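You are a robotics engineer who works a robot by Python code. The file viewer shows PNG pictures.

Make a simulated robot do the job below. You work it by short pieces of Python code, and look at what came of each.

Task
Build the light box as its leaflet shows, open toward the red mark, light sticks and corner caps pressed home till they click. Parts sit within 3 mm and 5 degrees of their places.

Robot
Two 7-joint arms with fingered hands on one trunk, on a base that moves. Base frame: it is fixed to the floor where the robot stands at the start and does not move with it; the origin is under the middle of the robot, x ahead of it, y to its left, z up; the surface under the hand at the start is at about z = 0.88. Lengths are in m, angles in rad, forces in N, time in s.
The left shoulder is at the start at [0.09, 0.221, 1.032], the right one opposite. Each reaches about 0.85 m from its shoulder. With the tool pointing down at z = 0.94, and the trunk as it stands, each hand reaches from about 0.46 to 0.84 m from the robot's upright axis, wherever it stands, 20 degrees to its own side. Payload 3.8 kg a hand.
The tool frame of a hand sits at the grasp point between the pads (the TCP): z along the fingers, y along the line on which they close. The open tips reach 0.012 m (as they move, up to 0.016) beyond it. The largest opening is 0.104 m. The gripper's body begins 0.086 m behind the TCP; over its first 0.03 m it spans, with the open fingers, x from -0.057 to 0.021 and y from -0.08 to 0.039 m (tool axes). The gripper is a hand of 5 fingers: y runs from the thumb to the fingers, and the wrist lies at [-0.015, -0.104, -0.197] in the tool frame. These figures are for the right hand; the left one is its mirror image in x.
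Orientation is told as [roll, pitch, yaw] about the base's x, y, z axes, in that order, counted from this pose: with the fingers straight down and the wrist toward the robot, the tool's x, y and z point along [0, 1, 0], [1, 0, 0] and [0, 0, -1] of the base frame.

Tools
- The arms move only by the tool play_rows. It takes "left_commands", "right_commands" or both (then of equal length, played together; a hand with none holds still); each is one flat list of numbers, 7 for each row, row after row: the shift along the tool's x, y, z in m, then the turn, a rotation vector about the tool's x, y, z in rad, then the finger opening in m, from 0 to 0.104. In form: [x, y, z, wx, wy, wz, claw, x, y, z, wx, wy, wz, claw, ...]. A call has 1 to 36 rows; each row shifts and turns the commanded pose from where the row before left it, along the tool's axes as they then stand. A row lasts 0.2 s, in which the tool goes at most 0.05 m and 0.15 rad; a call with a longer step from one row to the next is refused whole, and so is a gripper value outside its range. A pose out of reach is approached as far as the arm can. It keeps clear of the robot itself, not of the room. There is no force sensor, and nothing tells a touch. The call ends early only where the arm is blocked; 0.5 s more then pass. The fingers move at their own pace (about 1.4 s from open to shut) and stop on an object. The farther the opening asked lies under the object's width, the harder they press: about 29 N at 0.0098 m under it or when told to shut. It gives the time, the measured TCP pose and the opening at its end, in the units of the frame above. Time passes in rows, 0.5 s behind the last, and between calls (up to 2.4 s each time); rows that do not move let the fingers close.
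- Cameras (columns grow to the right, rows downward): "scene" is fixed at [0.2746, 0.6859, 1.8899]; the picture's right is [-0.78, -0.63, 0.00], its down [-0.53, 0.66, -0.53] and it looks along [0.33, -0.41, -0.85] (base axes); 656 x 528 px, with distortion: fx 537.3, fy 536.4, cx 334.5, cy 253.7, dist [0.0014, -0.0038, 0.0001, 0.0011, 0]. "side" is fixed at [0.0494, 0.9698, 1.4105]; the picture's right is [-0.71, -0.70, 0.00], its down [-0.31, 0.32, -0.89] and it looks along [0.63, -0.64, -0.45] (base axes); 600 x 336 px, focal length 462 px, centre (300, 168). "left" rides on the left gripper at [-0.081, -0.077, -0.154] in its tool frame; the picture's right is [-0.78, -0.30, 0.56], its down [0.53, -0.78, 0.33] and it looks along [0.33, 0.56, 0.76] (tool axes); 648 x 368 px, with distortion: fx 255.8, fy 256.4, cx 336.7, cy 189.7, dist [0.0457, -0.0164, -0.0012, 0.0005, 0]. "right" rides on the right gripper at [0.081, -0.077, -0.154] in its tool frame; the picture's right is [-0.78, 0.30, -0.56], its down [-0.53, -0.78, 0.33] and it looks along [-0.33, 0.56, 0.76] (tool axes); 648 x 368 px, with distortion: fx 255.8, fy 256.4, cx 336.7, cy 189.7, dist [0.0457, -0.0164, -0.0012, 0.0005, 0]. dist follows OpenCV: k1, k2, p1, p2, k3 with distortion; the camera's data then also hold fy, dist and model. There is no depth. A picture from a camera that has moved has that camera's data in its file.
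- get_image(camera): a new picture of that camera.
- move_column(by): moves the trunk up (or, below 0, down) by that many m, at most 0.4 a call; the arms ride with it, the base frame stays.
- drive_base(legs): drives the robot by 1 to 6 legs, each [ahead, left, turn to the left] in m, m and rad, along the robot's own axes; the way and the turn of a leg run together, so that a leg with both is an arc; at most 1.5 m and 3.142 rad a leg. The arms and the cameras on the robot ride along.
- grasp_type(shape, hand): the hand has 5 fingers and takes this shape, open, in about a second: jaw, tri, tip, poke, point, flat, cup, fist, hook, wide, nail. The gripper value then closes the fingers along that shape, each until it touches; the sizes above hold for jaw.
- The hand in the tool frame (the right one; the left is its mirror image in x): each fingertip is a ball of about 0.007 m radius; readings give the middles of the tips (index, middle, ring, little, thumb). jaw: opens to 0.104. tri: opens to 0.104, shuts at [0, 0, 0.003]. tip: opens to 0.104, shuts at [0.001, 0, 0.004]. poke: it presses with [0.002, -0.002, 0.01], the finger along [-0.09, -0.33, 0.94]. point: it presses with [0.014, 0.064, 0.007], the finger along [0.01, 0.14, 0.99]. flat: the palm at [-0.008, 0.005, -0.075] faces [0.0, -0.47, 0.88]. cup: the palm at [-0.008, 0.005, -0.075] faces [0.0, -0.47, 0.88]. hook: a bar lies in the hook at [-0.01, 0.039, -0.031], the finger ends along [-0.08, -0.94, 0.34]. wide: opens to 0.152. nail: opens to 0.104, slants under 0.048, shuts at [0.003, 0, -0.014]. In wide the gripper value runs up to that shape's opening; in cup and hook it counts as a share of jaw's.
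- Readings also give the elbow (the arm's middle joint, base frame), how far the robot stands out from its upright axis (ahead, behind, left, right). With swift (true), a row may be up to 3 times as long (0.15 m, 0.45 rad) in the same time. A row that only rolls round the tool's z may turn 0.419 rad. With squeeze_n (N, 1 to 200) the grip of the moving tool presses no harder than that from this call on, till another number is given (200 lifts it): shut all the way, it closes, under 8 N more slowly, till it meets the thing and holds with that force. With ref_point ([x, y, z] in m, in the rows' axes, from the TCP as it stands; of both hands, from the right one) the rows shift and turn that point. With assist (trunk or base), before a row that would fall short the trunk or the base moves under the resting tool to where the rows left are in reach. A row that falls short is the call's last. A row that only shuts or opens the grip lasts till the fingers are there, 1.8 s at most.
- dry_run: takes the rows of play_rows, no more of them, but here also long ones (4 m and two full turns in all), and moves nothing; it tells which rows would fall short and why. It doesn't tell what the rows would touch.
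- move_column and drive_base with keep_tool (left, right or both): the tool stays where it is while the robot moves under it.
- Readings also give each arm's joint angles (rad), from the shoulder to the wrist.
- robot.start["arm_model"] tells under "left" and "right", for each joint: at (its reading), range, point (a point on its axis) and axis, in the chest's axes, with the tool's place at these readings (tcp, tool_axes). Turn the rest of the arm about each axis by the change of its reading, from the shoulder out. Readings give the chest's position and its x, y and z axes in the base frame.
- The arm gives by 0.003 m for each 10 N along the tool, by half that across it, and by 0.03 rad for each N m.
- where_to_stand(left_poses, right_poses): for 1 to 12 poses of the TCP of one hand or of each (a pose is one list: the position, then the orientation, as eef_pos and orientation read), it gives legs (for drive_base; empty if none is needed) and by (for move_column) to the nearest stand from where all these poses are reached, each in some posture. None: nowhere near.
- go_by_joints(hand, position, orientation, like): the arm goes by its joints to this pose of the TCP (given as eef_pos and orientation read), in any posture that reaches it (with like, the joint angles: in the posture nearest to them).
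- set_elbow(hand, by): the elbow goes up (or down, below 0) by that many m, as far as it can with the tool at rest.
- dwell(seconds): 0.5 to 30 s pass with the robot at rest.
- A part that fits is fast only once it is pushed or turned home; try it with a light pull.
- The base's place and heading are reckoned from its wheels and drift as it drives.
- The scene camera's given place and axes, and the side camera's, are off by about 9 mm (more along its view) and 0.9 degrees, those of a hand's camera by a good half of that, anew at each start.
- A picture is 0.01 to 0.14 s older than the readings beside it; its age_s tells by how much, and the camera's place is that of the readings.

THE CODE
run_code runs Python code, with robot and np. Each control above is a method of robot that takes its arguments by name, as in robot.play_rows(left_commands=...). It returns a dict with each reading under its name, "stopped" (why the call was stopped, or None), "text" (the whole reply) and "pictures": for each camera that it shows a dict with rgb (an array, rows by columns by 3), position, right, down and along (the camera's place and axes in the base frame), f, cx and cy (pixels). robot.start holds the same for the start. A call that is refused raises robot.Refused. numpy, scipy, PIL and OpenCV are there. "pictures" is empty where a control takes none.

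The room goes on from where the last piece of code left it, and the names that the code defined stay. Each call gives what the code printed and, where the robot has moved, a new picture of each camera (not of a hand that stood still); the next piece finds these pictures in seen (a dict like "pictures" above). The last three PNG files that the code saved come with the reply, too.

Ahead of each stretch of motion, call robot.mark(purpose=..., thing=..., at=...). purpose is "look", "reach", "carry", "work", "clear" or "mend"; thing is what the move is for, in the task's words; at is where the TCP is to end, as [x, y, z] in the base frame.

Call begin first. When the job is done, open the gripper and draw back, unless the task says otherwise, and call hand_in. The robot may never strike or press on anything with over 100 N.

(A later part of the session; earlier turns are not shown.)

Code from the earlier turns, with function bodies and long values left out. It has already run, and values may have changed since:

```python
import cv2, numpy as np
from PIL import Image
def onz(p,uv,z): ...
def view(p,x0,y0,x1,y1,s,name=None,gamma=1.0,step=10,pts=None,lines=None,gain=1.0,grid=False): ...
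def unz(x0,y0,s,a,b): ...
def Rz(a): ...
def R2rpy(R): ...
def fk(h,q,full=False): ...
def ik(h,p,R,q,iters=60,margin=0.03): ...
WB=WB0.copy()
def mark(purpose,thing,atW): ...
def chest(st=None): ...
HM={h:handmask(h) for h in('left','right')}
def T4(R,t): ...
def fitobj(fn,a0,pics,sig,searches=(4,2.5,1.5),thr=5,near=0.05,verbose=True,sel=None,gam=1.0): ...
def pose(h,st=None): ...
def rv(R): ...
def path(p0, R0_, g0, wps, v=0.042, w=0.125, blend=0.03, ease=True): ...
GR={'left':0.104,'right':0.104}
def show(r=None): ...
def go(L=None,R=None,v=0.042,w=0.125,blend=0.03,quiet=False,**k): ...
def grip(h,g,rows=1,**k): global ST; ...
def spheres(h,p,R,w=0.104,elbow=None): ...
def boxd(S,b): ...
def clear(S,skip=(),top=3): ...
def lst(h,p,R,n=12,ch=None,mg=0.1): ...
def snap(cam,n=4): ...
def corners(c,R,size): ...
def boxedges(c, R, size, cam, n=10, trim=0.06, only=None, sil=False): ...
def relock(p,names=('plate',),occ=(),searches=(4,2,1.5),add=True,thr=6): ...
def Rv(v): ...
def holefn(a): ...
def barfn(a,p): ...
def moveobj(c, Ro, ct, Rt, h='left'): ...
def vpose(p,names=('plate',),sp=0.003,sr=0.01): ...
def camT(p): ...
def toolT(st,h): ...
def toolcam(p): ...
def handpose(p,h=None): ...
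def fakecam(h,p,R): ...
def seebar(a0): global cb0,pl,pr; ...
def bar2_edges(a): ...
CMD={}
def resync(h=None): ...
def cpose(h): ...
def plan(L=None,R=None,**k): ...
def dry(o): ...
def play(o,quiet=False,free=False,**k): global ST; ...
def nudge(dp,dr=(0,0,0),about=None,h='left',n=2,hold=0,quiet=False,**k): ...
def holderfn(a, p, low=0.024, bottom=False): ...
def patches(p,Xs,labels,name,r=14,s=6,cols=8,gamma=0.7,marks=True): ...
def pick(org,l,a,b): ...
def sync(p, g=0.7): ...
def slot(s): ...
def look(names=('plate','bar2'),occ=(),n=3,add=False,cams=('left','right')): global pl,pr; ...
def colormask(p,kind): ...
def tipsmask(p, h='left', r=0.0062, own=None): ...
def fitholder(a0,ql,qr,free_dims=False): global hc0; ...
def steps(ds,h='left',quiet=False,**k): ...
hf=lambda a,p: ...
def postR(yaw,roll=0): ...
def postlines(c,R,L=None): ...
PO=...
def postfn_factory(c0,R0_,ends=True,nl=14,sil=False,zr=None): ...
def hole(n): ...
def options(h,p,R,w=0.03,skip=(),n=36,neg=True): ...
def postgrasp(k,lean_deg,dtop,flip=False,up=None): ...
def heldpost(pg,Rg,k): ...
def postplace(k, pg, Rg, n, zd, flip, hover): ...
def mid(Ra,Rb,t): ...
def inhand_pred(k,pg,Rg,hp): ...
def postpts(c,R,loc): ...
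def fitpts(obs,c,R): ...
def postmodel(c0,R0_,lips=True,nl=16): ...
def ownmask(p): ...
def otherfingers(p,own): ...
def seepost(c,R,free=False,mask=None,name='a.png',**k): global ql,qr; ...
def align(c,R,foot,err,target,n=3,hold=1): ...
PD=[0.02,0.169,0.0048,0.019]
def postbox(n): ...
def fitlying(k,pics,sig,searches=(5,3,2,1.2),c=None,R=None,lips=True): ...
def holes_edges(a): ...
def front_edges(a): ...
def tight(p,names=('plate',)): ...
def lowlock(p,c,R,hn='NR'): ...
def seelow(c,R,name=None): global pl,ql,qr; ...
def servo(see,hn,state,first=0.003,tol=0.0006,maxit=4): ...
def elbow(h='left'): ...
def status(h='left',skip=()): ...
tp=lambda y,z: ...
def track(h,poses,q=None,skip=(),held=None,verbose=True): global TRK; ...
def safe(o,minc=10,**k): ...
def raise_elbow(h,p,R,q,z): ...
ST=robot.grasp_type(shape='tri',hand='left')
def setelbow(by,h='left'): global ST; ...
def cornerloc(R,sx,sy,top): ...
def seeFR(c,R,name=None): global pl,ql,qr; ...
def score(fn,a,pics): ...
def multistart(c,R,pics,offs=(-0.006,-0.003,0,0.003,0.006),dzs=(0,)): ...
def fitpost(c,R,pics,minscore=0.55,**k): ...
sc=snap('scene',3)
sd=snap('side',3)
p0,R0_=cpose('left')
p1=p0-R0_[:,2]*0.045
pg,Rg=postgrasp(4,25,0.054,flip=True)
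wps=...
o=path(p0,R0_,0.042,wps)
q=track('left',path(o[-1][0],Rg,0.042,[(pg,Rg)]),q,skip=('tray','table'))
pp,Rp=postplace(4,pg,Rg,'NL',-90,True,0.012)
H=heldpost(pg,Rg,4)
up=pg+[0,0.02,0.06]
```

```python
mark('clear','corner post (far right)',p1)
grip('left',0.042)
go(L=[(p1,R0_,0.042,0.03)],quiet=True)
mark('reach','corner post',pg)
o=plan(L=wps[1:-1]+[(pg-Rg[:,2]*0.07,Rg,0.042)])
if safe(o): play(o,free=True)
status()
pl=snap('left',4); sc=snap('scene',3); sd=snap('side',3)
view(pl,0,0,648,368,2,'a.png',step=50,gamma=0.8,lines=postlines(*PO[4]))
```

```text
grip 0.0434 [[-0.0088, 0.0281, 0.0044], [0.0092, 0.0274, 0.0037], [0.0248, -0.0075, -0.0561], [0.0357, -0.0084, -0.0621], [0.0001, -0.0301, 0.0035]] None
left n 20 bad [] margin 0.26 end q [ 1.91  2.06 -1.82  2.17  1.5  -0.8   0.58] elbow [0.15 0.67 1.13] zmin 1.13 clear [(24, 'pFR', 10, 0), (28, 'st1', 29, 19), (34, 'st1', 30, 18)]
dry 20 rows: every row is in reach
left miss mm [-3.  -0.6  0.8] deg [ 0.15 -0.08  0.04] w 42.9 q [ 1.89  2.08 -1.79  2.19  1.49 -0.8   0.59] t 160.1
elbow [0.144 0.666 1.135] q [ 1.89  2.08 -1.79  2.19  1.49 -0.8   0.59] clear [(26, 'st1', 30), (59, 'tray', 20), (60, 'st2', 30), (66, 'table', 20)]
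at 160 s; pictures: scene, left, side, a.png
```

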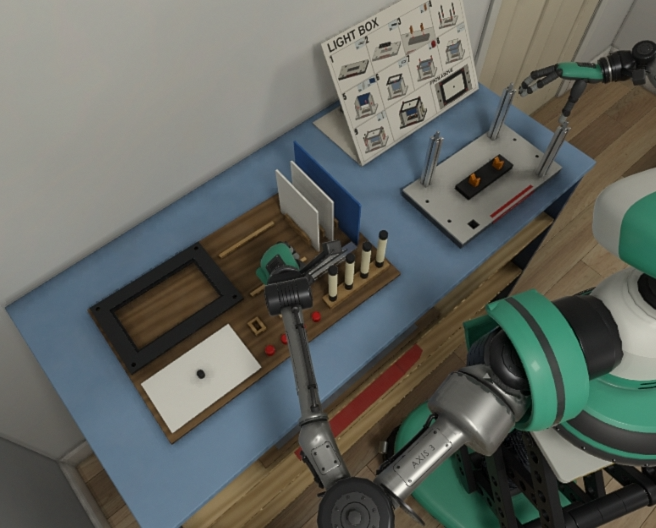

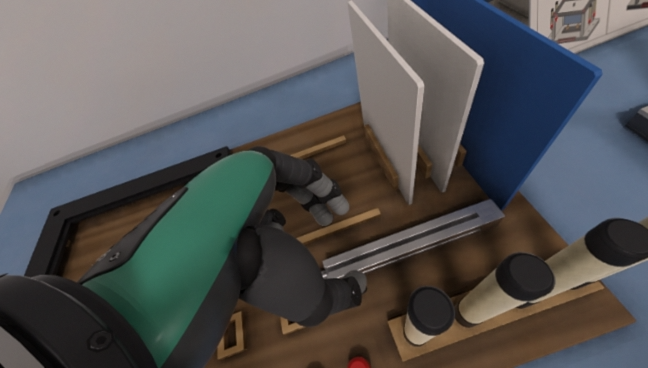

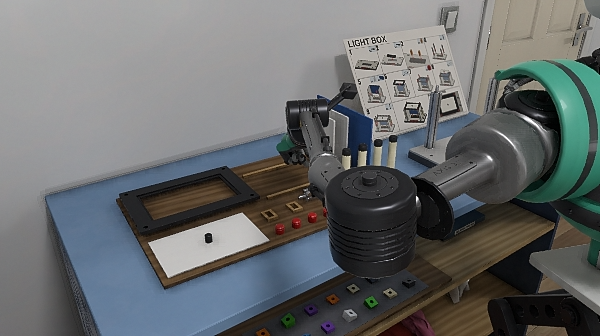

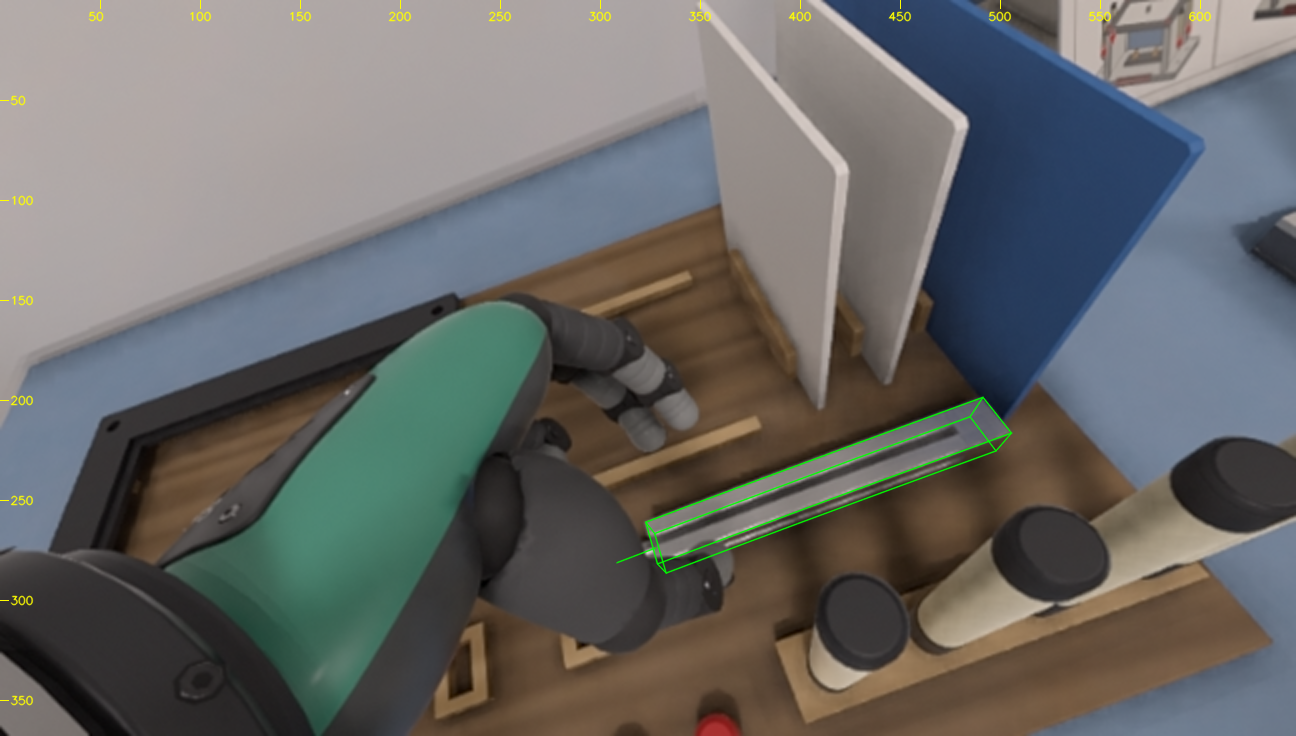

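```python
PIC4=pl
sync(pl,0.8)
pl['mask']=HM['left']
print(PO[4][0])
fitlying(4,[pl],[0.003,0.003,0.0003,0.002,0.01,0.02])
print(PO[4][0])
fn=postmodel(*PO[4]); a=np.array([*PO[4][0],0,0,0,*PD]); X,T=fn(a,pl)
view(pl,300,180,520,300,6,'a.png',gamma=0.8,pts=X)
pg,Rg=postgrasp(4,25,0.054,flip=True); print(pg,cpose('left')[0],pg-Rg[:,2]*0.07)
```

```text
seen-cmd [-2.  -1.4  1.7] [ 0.11 -0.1  -0.02]
[0.565  0.391  0.8991]
fit [565.8 391.1 899.   -0.3 -76.7  -0.6  20.  169.    4.8  19. ] sd [ 0.2  0.4  0.5  3.1 10.   2.2  0.   0.   0.   0. ] n [104] med 0.19
4 [[0.106, -0.994, 0.005], [0.003, 0.005, 1.0], [-0.994, -0.106, 0.004]]
[0.5658 0.3911 0.899 ]
[0.5656 0.4233 0.9023] [0.5609 0.4513 0.9675] [0.559  0.4527 0.9655]
at 160 s; pictures: a.png
```

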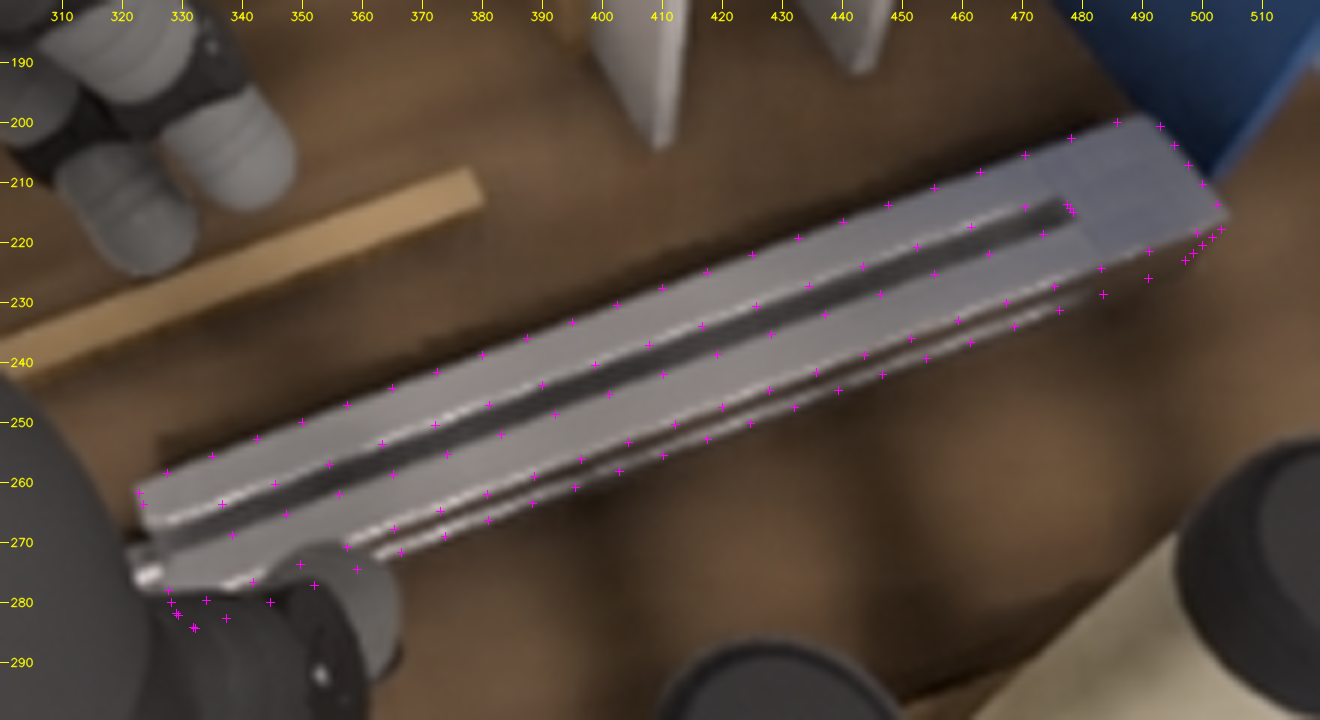

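```python
Rf=np.array([[0,-1,0],[0,0,1],[-1,0,0.]])
fitlying(4,[pl],[0.003,0.003,0.0002,1e-5,1e-5,0.02],c=np.array([0.5655,0.391,0.898]),R=Rz(-0.004)@Rf,searches=(2,1.2))
print(PO[4][0])
fn=postmodel(*PO[4]); a=np.array([*PO[4][0],0,0,0,*PD]); X,T=fn(a,pl)
view(pl,300,180,520,300,6,'a.png',gamma=0.7,pts=X)
pg,Rg=postgrasp(4,25,0.054,flip=True); print(pg,cpose('left')[0],pg-Rg[:,2]*0.07)
print(ST['left_fingertips'])
```

```text
fit [565.1 390.7 898.    0.   -0.   -1.7  20.  169.    4.8  19. ] sd [0.1 0.3 0.3 0.  0.  1.8 0.  0.  0.  0. ] n [90] med 0.12
4 [[0.0, -1.0, 0.006], [0.0, 0.006, 1.0], [-1.0, -0.0, 0.0]]
[0.5651 0.3907 0.898 ]
[0.5652 0.4229 0.9012] [0.5609 0.4513 0.9675] [0.5654 0.4525 0.9647]
[[-0.0088, 0.0281, 0.0044], [0.0092, 0.0274, 0.0037], [0.025, -0.0065, -0.0542], [0.0357, -0.0084, -0.0621], [0.0003, -0.0289, 0.0035]]
at 160 s; pictures: a.png
```

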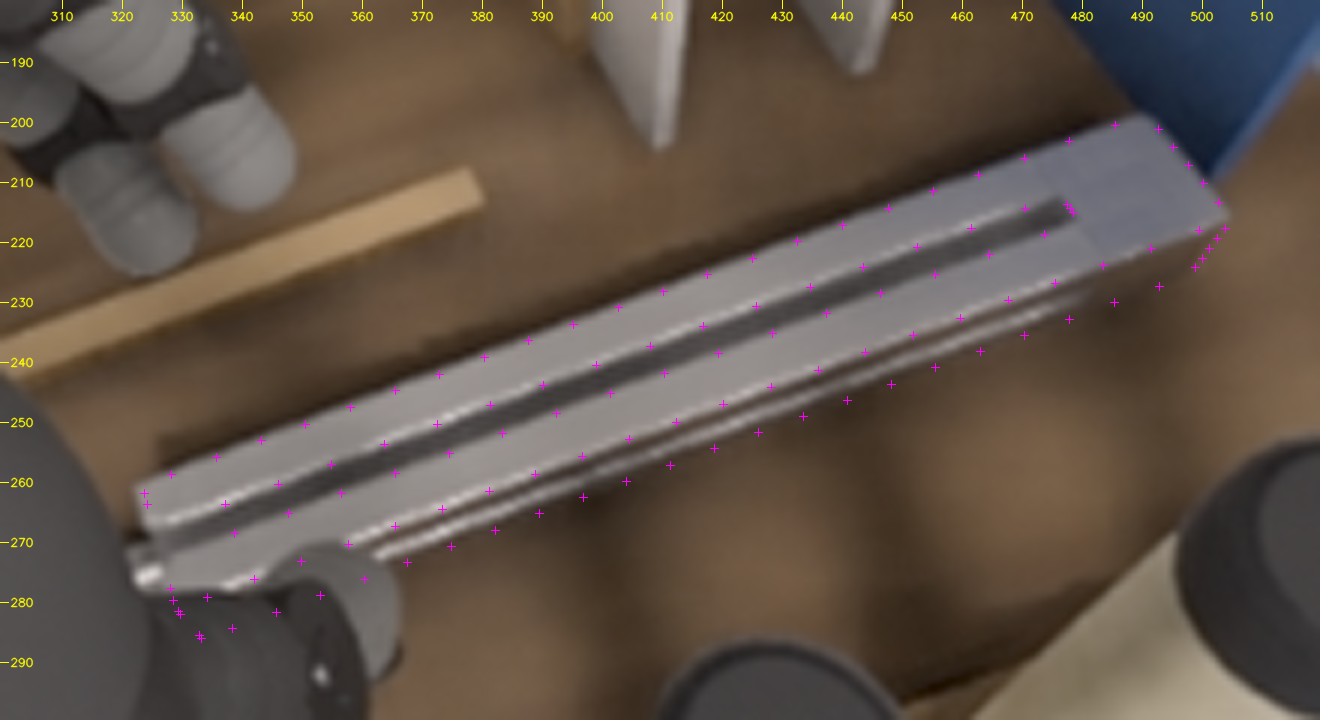

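```python
pg,Rg=postgrasp(4,25,0.054,flip=True); pg=pg+[0.001,0,0.001]
mark('reach','corner post',pg)
o=plan(L=[(pg-Rg[:,2]*0.03,Rg,0.038,0.03),(pg,Rg,0.038,0.015)])
if safe(o,minc=6,skip=('tray','table')):
    play(o)
    pl=snap('left',3)
    view(pl,200,120,560,340,3.5,'a.png',step=20,gamma=0.8,lines=postlines(*PO[4]))
    print(handpose(pl)[0]-pg)
```

```text
left n 5 bad [] margin 0.33 end q [ 1.84  1.96 -1.96  2.16  1.32 -0.63  0.75] elbow [0.18 0.67 1.14] zmin 1.14 clear [(12, 'st1', 28, 4), (13, 'st1', 28, 3), (17, 'st1', 28, 2)]
dry 5 rows: every row is in reach
left miss mm [2.1 2.9 2.4] deg [-0.27 -0.17  0.  ] w 36.4 q [ 1.83  1.96 -1.95  2.15  1.34 -0.62  0.74] t 161.4
[0.0007 0.0018 0.0039]
at 161 s; pictures: scene, left, side, a.png
```

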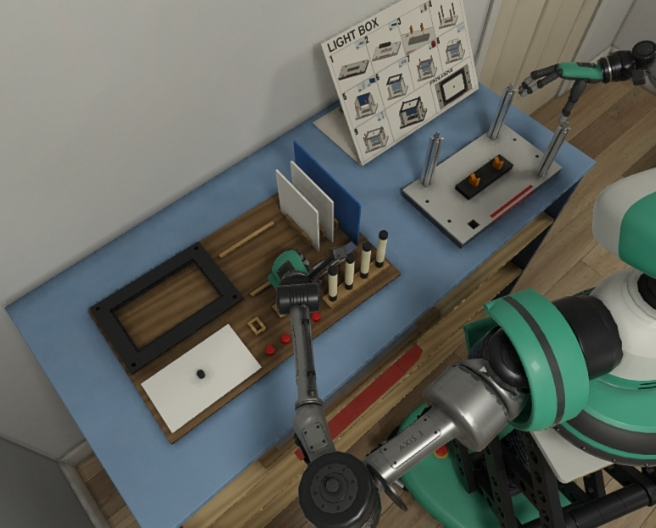

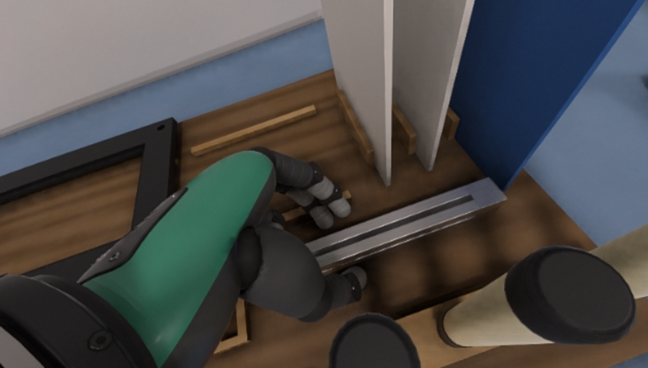

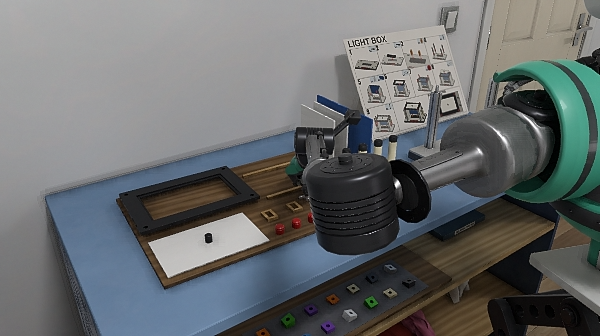

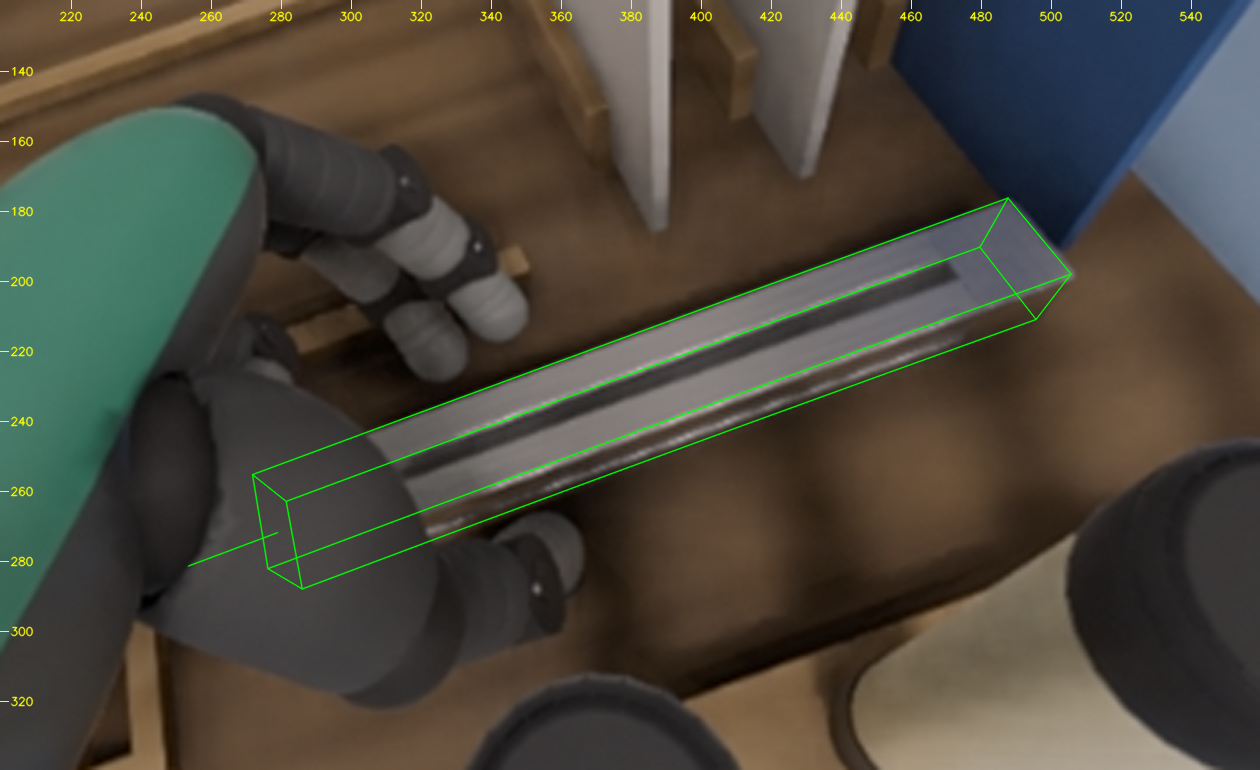

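```python
pl['mask']=HM['left']
c4,R4=PO[4]; fn=postmodel(c4,R4)
a=fitobj(fn,[*c4,0,0,0,*PD],[pl],[0.003,0.003,0.003,0.003,0.003,0.005]+[1e-5]*4,searches=(2,1.2),thr=3,near=0.1,sel=True)
hp,hR=handpose(pl); print('hand',hp,'post',a[:3],'tips W'); print(np.round((np.array(ST['left_fingertips'])@hR.T+hp)*1000,1))
print(pose('left')[0],cpose('left')[0],pg)
# rail position
for uv in [(349,192),(300,214)]: print(onz(pl,uv,0.894))
status(skip=('tray','table'))
print(ST['text'][:1500])
```

```text
fit [ 566.5  388.3  894.9   -0.1 -105.    -0.1   20.   169.     4.8   19. ] sd [0.4 0.7 1.2 4.4 8.2 2.  0.  0.  0.  0. ] n [90] med 0.08
hand [0.567  0.4247 0.9062] post [0.5665 0.3883 0.8949] tips W
[[592.3 415.6 906.1]
 [591.8 431.5 899.9]
 [560.6 470.5 944.5]
 [559.  483.7 945. ]
 [540.4 423.9 903. ]]
[0.5684 0.4258 0.9046] [0.5662 0.4229 0.9022] [0.5662 0.4229 0.9022]
[0.612  0.4039 0.894 ]
[0.6084 0.45   0.894 ]
elbow [0.176 0.666 1.143] q [ 1.83  1.96 -1.95  2.15  1.34 -0.62  0.74] clear [(16, 'st1', 28), (34, 'st2', 4), (40, 'w1', 10), (44, 'rack', 10)]
time_s: 161.4
left_eef_pos: [0.6476, 0.2885, 0.9046]
left_orientation: [-0.441, -0.003, -0.228]
left_grip_width: 0.0364
left_shape: tri
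left_fingertips: [[-0.0081, 0.0254, 0.0039], [0.0089, 0.0248, 0.0028], [0.025, -0.0065, -0.0542], [0.0367, -0.0081, -0.0603], [0.0005, -0.0266, 0.0032]]
left_joint angles: [1.829, 1.96, -1.948, 2.154, 1.337, -0.623, 0.735]
left_elbow: [0.3178, 0.6098, 1.1426]
right_eef_pos: [0.4743, -0.3795, 0.9772]
right_orientation: [0.441, -0.419, 0.274]
right_grip_width: 0.104
right_shape: jaw
right_fingertips: [[0.0068, 0.0584, 0.0034], [-0.0115, 0.0586, 0.0039], [-0.0273, 0.0591, -0.0009], [-0.0424, 0.0568, -0.019], [-0.0001, -0.0584, 0.003]]
right_joint angles: [1.278, 0.775, -0.93, 0.86, 2.238, -1.297, -0.939]
right_elbow: [0.0838, -0.3139, 1.0894]
left joints allow a turn about the tool's z of: [0.175, -2.618]
trunk travel left (down, up): [-0.242, 0.214]
robot x, y, heading: [0.0832, 0.1662, -0.565]
stands out: [0.704, 0.368, 0.564, 0.5]
chest position: [0.0877, 0.1652, 1.1673]
chest axes: [[0.8392, -0.5297, -0.1234], [0.5338, 0.8456, 0.0001], [0.1043, -0.0659, 0.9924]]
at 161 s; pictures: none, as the robot has not moved
```

```python
M=0.5*(hp+pose('left')[0]); CMD['left']=np.linalg.inv(WB)@T4(Rv(0.6*rv(hR@Rg.T))@Rg,M)
d=pg-M; d[1]=-0.001; print(d)
nudge(d,n=1)
grip('left',0.0,squeeze_n=14)
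pl=snap('left',3); hp,hR=handpose(pl); print(hp)
print(np.round((np.array(ST['left_fingertips'])@hR.T+hp)*1000,1))
view(pl,200,120,560,340,3.5,'a.png',step=20,gamma=0.8,lines=postlines(*PO[4]))
```

```text
[-0.0014 -0.001  -0.0032]
nudge cmd [-1.4 -1.  -3.2] read [-1.2 -1.1 -1.4] off [1.  0.4 1. ] rot cmd [0. 0. 0.] off [ 0.01 -0.5   0.12] w 0.0372
grip 0.0221 [[-0.0091, 0.0129, 0.0052], [0.0086, 0.0216, 0.0036], [0.025, -0.0065, -0.0542], [0.0367, -0.0081, -0.0603], [-0.0007, -0.0213, 0.0032]] None
[0.5689 0.4239 0.9039]
[[581.7 413.4 903.2]
 [590.6 430.1 897.3]
 [562.  469.7 942.1]
 [560.5 482.9 942.6]
 [547.6 422.  900.9]]
at 163 s; pictures: scene, left, side, a.png
```

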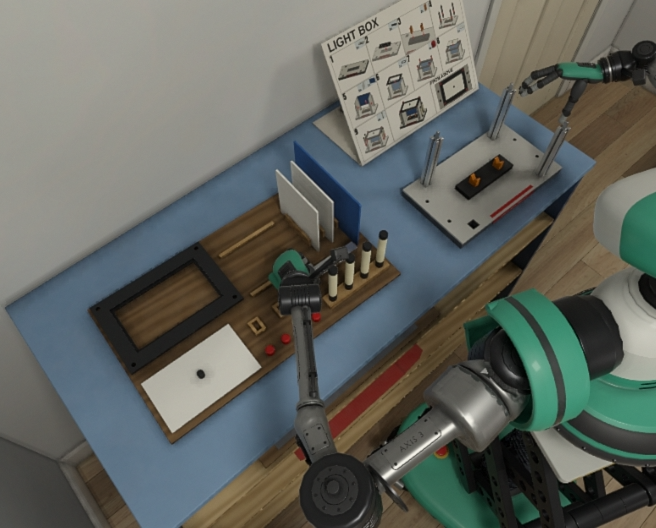

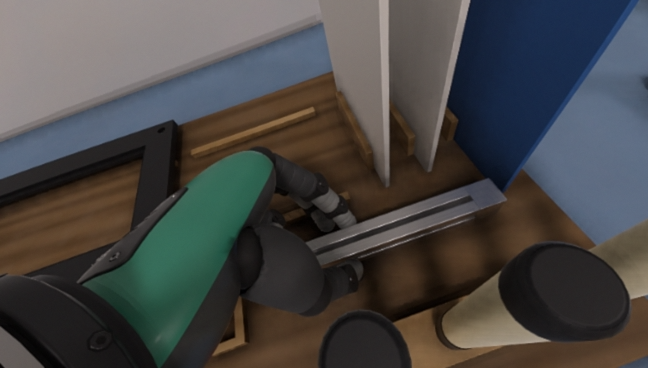

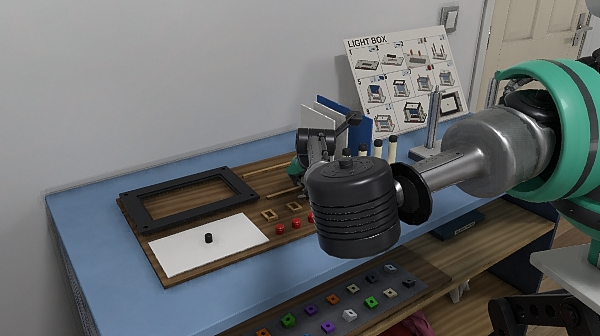

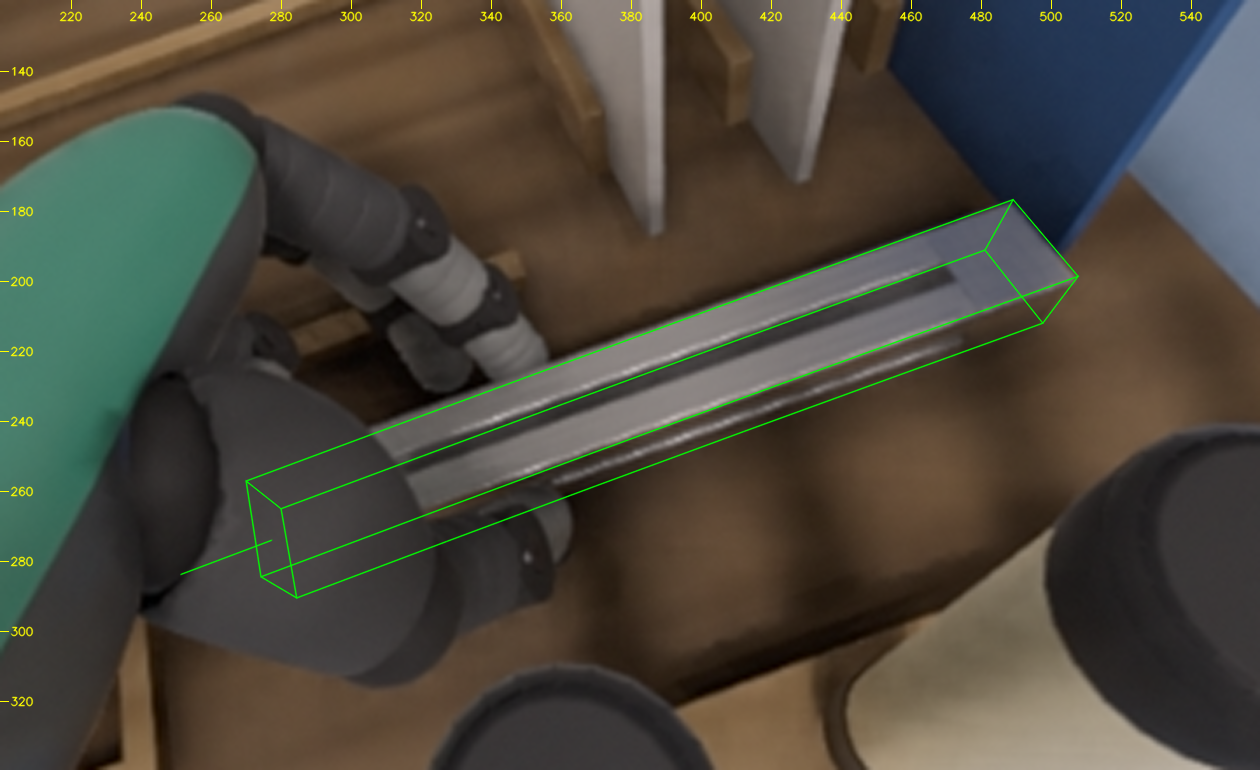

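```python
mark('mend','corner post',pg+[0,0,0.002])
steps([(0,0,0.0,0.030),(0,0,0.003,0.030)])
grip('left',0.0,squeeze_n=14)
pl=snap('left',3); hp,hR=handpose(pl); print(hp,cpose('left')[0])
print(np.round((np.array(ST['left_fingertips'])@hR.T+hp)*1000,1))
view(pl,200,120,560,340,3.5,'a.png',step=20,gamma=0.8,lines=postlines(*PO[4]))
```

```text
steps read [-0.6  0.5  1.2] off [1.1 0.1 0.3] [-0.05 -0.39  0.  ] w 0.0308
grip 0.0148 [[-0.0097, 0.0119, 0.0036], [0.0092, 0.0122, 0.0032], [0.0245, -0.0072, -0.0584], [0.035, -0.0083, -0.0638], [-0.0002, -0.018, 0.0029]] None
[0.5664 0.423  0.9054] [0.5662 0.4243 0.9052]
[[578.2 412.6 906.3]
 [578.7 429.8 898.6]
 [559.4 470.2 947.6]
 [558.4 482.  948. ]
 [548.4 421.7 902.8]]
at 166 s; pictures: scene, left, side, a.png
```

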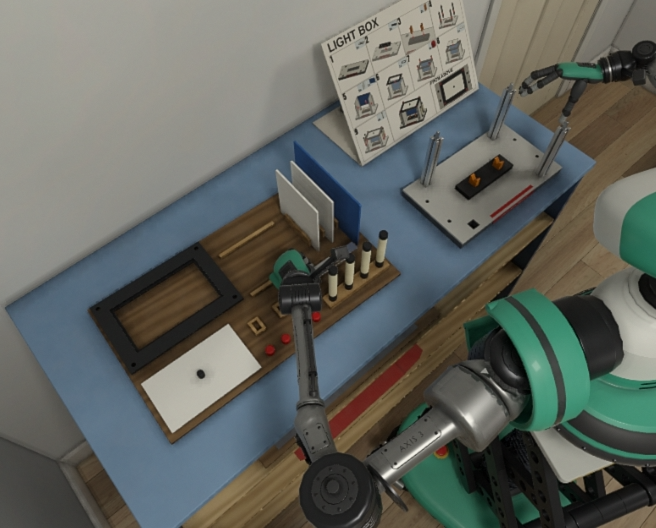

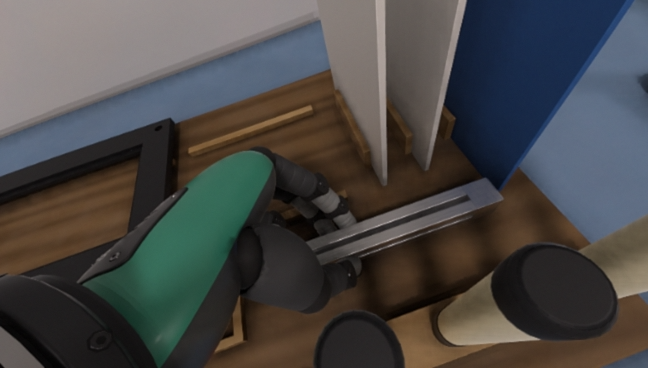

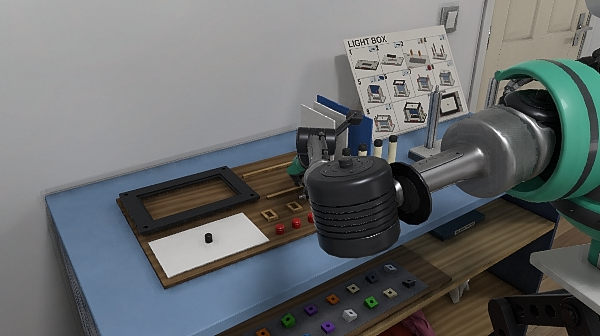

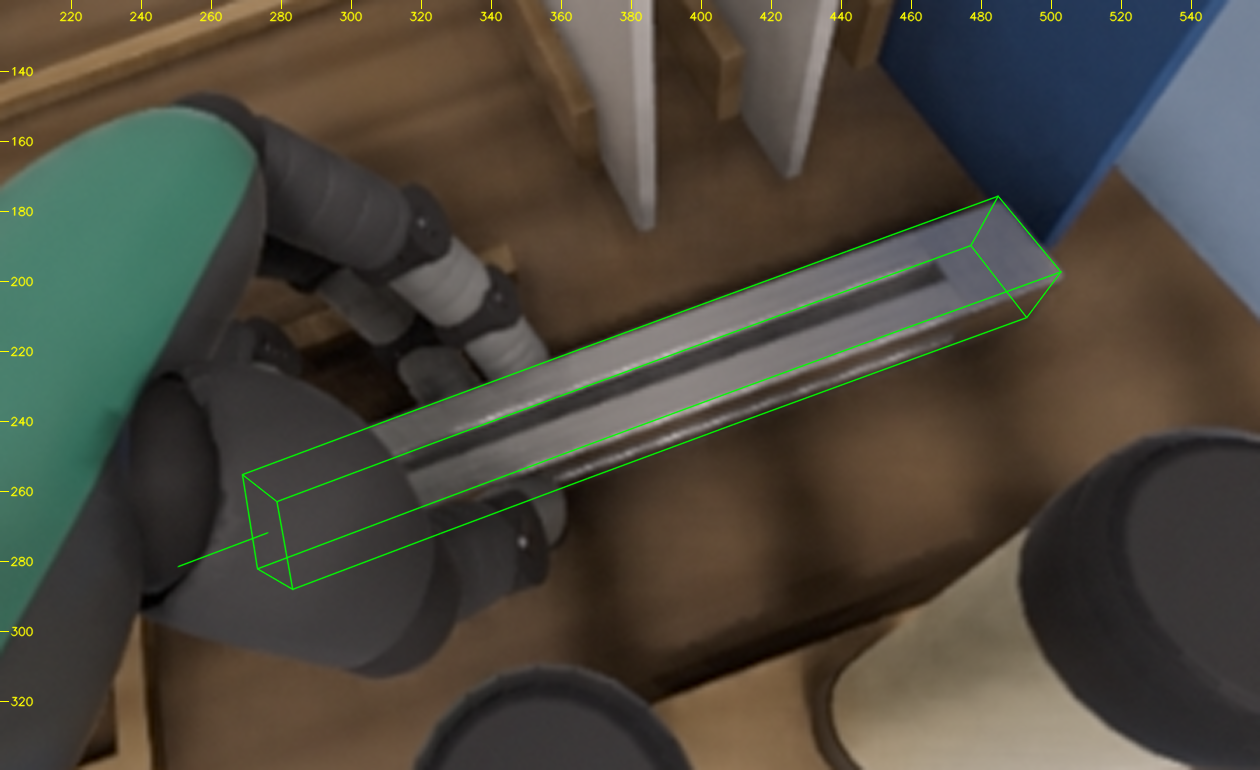

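```python
pg4,Rg4=handpose(pl); H=heldpost(pg4,Rg4,4)
pp,Rp=postplace(4,pg4,Rg4,'NL',-90,True,0.012)
mark('carry','corner post',pp)
p0,R0_=cpose('left')
o=plan(L=[(p0+[0,0.004,0.012],None,None,0.012),(p0+[0.002,0.03,0.07],None,None,0.03),(p0+[0.0,0.035,0.21],None,None,0.04)])
if safe(o,minc=6,skip=('tray','table'),held=H): play(o,free=True)
pl=snap('left',3); hp,hR=handpose(pl); c,R=inhand_pred(4,pg4,Rg4,(hp,hR))
view(pl,200,120,560,340,3.5,'a.png',step=20,gamma=0.8,lines=postlines(c,R)); print(ST['left_fingertips'])
```

```text
left n 8 bad [] margin 0.35 end q [ 2.05  1.92 -1.46  2.05  1.7  -1.26  0.63] elbow [0.19 0.67 1.14] zmin 1.13 clear [(8, 'blue', 0, 0, 'held'), (15, 'blue', 0, 1, 'held'), (18, 'st1', 27, 0)]
dry 8 rows: every row is in reach
left miss mm [ 0.9 -0.8 -3.7] deg [ 0.13  0.24 -0.05] w 12.9 q [ 2.04  1.93 -1.46  2.06  1.7  -1.25  0.63] t 168.1
[[-0.0097, 0.0119, 0.0036], [0.0085, 0.0123, 0.0042], [0.0251, -0.0052, -0.0651], [0.0358, -0.0052, -0.0702], [0.0018, -0.0181, 0.0025]]
at 168 s; pictures: scene, left, side, a.png
```

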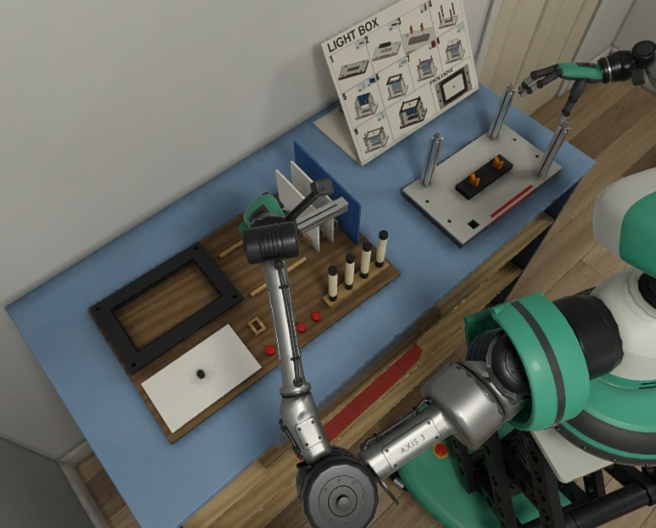

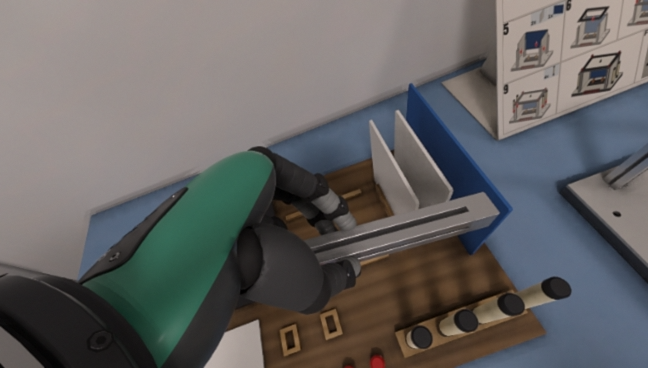

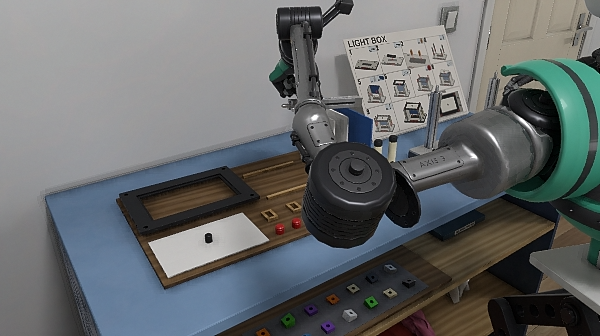

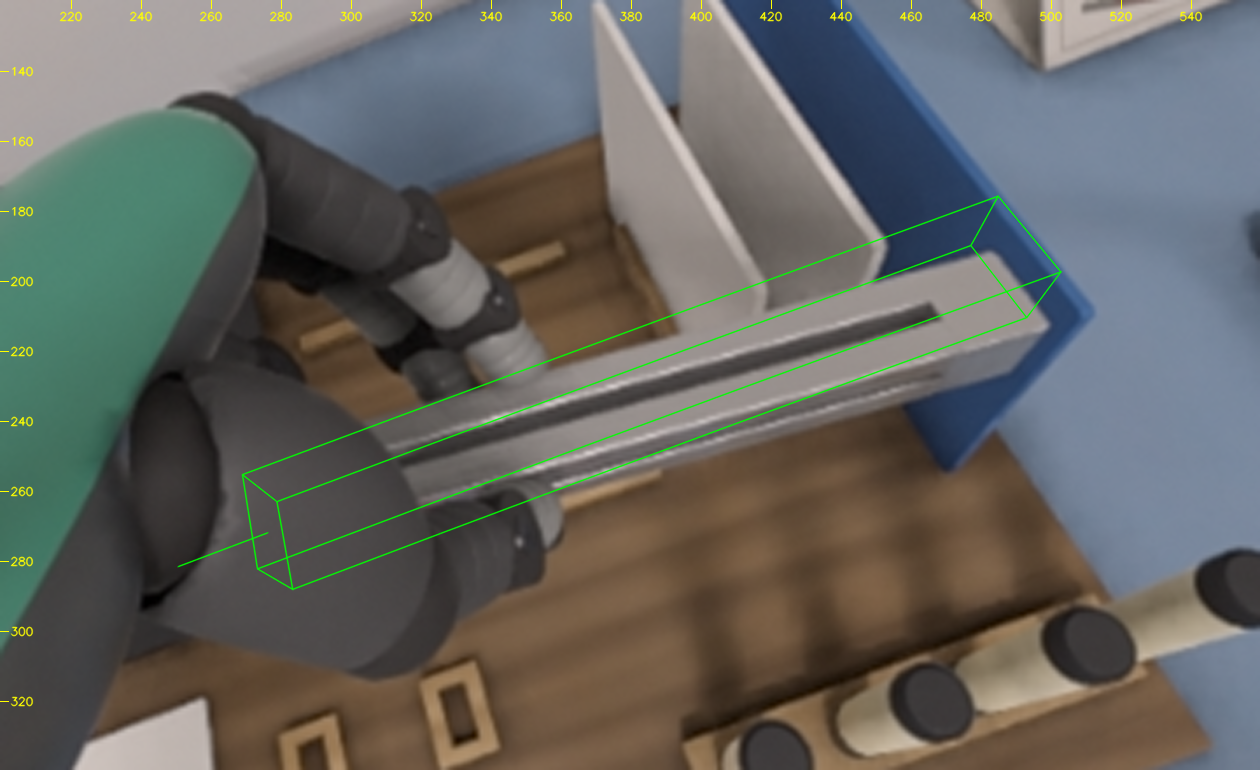

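```python
PIC5=pl
pl['mask']=ownmask(pl); sc=snap('scene',3); sd=snap('side',3)
view(sc,280,170,370,250,10,'b.png',gamma=0.7,lines=postlines(c,R))
# corner points of the foot in the hand picture
obs_uv={'a':unz(200,120,3.5,992,252),'b':unz(200,120,3.5,1049,326),'c':unz(200,120,3.5,1010,373)}
best_=None
for dr in [(0.08,0,0),(0.08,0.15,0),(0.08,-0.15,0),(0.08,0.15,-0.05),(0.05,0.25,-0.05),(0.1,0.25,-0.03)]:
    g=hp+hR@np.array([0,-0.003,0.0035]); c1=g+Rv(dr)@(c-g); R1=Rv(dr)@R
    fn=postmodel(c1,R1); a=fitobj(fn,[*c1,0,0,0,*PD],[pl],[0.003]*3+[0.08]*3+[1e-5]*4,searches=(6,3,2,1.2),thr=3,near=0.05,sel=True)
    s=score(fn,a,[pl]); print(s)
    if best_ is None or s>best_[0]: best_=(s,a[:3],Rv(a[3:6])@R1)
_,c2,R2=best_; print(c2,np.degrees(rv(R2@R.T)))
view(pl,280,160,520,300,5,'a.png',step=20,gamma=0.8,lines=postlines(c2,R2))
view(sc,280,170,370,250,10,'b.png',gamma=0.7,lines=postlines(c2,R2))
```

```text
fit [ 584.5  391.8 1037.8   23.   246.6   16.3   20.   169.     4.8   19. ] sd [ 1.4  3.8  4.2 54.2 29.4 27.9  0.   0.   0.   0. ] n [62] med 0.45
22.368850936040438
fit [ 571.1  400.5 1074.2  247.3 -165.2   30.3   20.   169.     4.8   19. ] sd [ 1.   4.   3.2 48.5 21.9 15.7  0.   0.   0.   0. ] n [98] med 0.36
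39.81900789019229
fit [ 569.7  421.4 1087.9   37.5 -172.2  -66.6   20.   169.     4.8   19. ] sd [ 0.8  1.1  2.2 28.6  9.6  8.   0.   0.   0.   0. ] n [82] med 0.11
66.30638968365128
fit [ 563.6  427.5 1097.5   -6.9 -183.6  -16.1   20.   169.     4.8   19. ] sd [ 0.6  0.8  1.7 23.2 16.5  6.6  0.   0.   0.   0. ] n [95] med 0.13
68.43411168833101
fit [ 562.9  418.  1097.2   14.3 -278.6  -21.6   20.   169.     4.8   19. ] sd [ 0.7  2.1  1.8 47.2 19.  10.7  0.   0.   0.   0. ] n [85] med 0.16
62.60645905709095
fit [ 563.6  427.5 1097.6  -28.9 -282.   -40.    20.   169.     4.8   19. ] sd [ 0.6  0.8  1.7 23.9 16.6  5.7  0.   0.   0.   0. ] n [95] med 0.14
68.38701584616302
[0.5636 0.4275 1.0975] [ 4.496  -1.9615 -3.3784]
at 168 s; pictures: a.png, b.png
```

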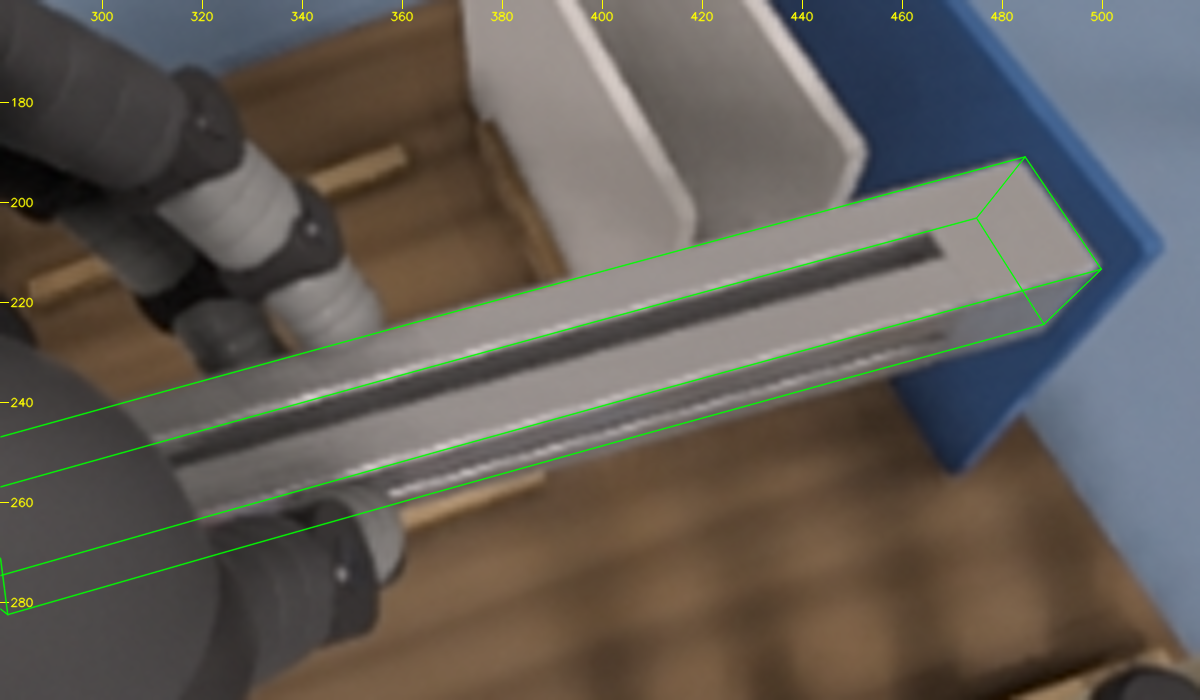

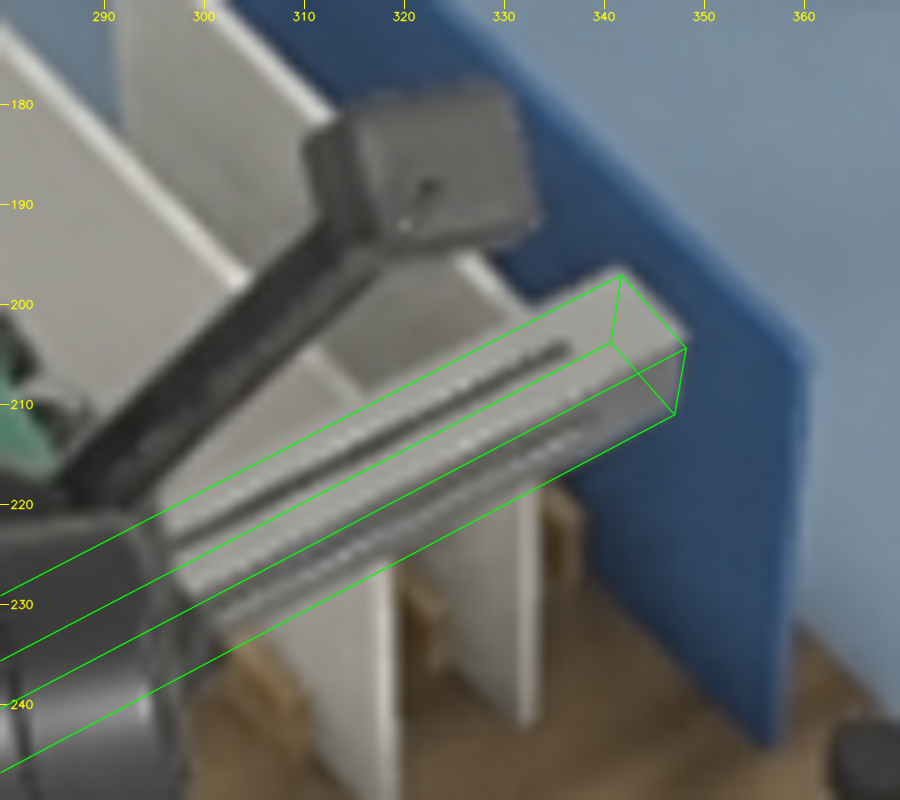

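```python
PO[4]=[c2,R2]; pg4,Rg4=hp,hR; H=heldpost(pg4,Rg4,4)
pp,Rp=postplace(4,pg4,Rg4,'NL',-90,True,0.012)
print(pp,np.round(Rp,2))
pre=pp+[0.01,0,0.09]
lst('left',pre,Rp)
pc,Rc=chest()
def jpath(h,q0,q1,n=20,held=None,skip=()):
    pc,Rc=chest(); out=[];w=[]
    for t in np.linspace(0,1,n+1)[1:]:
        q=q0+(q1-q0)*t; f=fk(h,q,True); p=Rc@f[0]+pc; R=Rc@f[1]; el=Rc@f[2][3]+pc
        S=spheres(h,p,R,ST[h+'_grip_width'],el); w.append(clear(S,skip,1)[0]+(round(t,2),))
        if held is not None:
            Hs=np.array(held,float).copy(); Hs[:,:3]=Hs[:,:3]@R.T+p; w.append(clear(Hs,skip,1)[0]+(round(t,2),'held'))
        out.append((p,R,GR[h]))
    print(sorted(w)[:3]); return out
q0=np.array(ST['left_joint angles'])
f=fk('left',q0,True); print(Rc@f[0]+pc,pose('left')[0])
for qs in ([1.6,1.0,-1.3,1.9,-0.5,1.2,0.5],[1.6,1.0,-1.3,1.9,2.6,-1.2,-2.6]):
    q1,e=ik('left',Rc.T@(pre-pc),Rc.T@Rp,np.array(qs)); print(np.round(q1,2),e,Rc@fk('left',q1,True)[2][3]+pc)
    o=jpath('left',q0,q1,held=H)
    for p,R,g in o[1::2]: print(np.round(p,3),np.round(R@Rg4.T@R2[:,2],2))
```

```text
[0.4387 0.0793 1.0355] [[ 0.06 -1.    0.  ]
 [-0.5  -0.03 -0.87]
 [ 0.87  0.06 -0.5 ]]
   [ 0.98  0.59 -0.42  1.85 -1.03  1.58  1.18] el [0.4  0.45 1.02] mg 0.43
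   [ 0.98  0.59 -0.42  1.85  2.11 -1.58 -1.96] el [0.4  0.45 1.02] mg 0.42
   [ 1.37  0.93 -0.98  1.85 -0.65  1.29  0.91] el [0.41 0.52 1.12] mg 0.66
   [ 1.37  0.93 -0.98  1.85  2.5  -1.29 -2.23] el [0.41 0.52 1.12] mg 0.37
   [-1.01  2.16  1.23  1.85 -0.16  1.13  0.53] el [0.4  0.54 1.23] mg 0.15
   [ 2.13  0.98 -1.91  1.85 -0.16  1.13  0.53] el [0.4  0.54 1.23] mg 0.66
   [-0.49  2.44  0.55  1.85  0.36  1.17  0.1 ] el [0.36 0.49 1.34] mg 0.13
[0.5653 0.4596 1.112 ] [0.5671 0.4584 1.1115]
[ 1.66  1.   -1.34  1.85 -0.46  1.2   0.77] 6.315492490567647e-06 [0.4077 0.534  1.1646]
[(49, 'w1', 0, np.float64(0.05), 'held'), (61, 'w2', 0, np.float64(0.1), 'held'), (78, 'blue', 4, np.float64(1.0))]
[0.631 0.447 1.145] [0.01 0.99 0.17]
[0.68  0.419 1.19 ] [0.   0.97 0.25]
[0.707 0.374 1.238] [0.03 0.95 0.32]
[0.709 0.315 1.278] [0.08 0.91 0.41]
[0.687 0.248 1.303] [0.14 0.84 0.52]
[0.646 0.183 1.305] [0.19 0.74 0.64]
[0.592 0.128 1.285] [0.22 0.6  0.77]
[0.535 0.091 1.244] [0.2  0.42 0.89]
[0.485 0.075 1.188] [0.13 0.21 0.97]
[0.449 0.079 1.126] [-0.  0.  1.]
[ 1.64  1.   -1.32  1.85  2.67 -1.21 -2.37] 9.110897766461865e-06 [0.408  0.5335 1.1624]
[(-3, 'st4', 1, np.float64(0.5), 'held'), (1, 'st4', 1, np.float64(0.45), 'held'), (2, 'st4', 1, np.float64(0.55), 'held')]
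[0.561 0.425 1.108] [0.37 0.91 0.21]
[0.557 0.391 1.104] [0.61 0.72 0.33]
[0.552 0.356 1.101] [0.77 0.47 0.43]
[0.546 0.32  1.098] [0.83 0.2  0.53]
[0.539 0.282 1.096] [ 0.78 -0.05  0.62]
[0.529 0.242 1.096] [ 0.65 -0.23  0.72]
[0.516 0.2   1.098] [ 0.48 -0.32  0.82]
[0.497 0.158 1.103] [ 0.29 -0.31  0.91]
[0.475 0.117 1.112] [ 0.12 -0.19  0.97]
[0.449 0.079 1.126] [-0.  0.  1.]
at 168 s; pictures: none, as the robot has not moved
```

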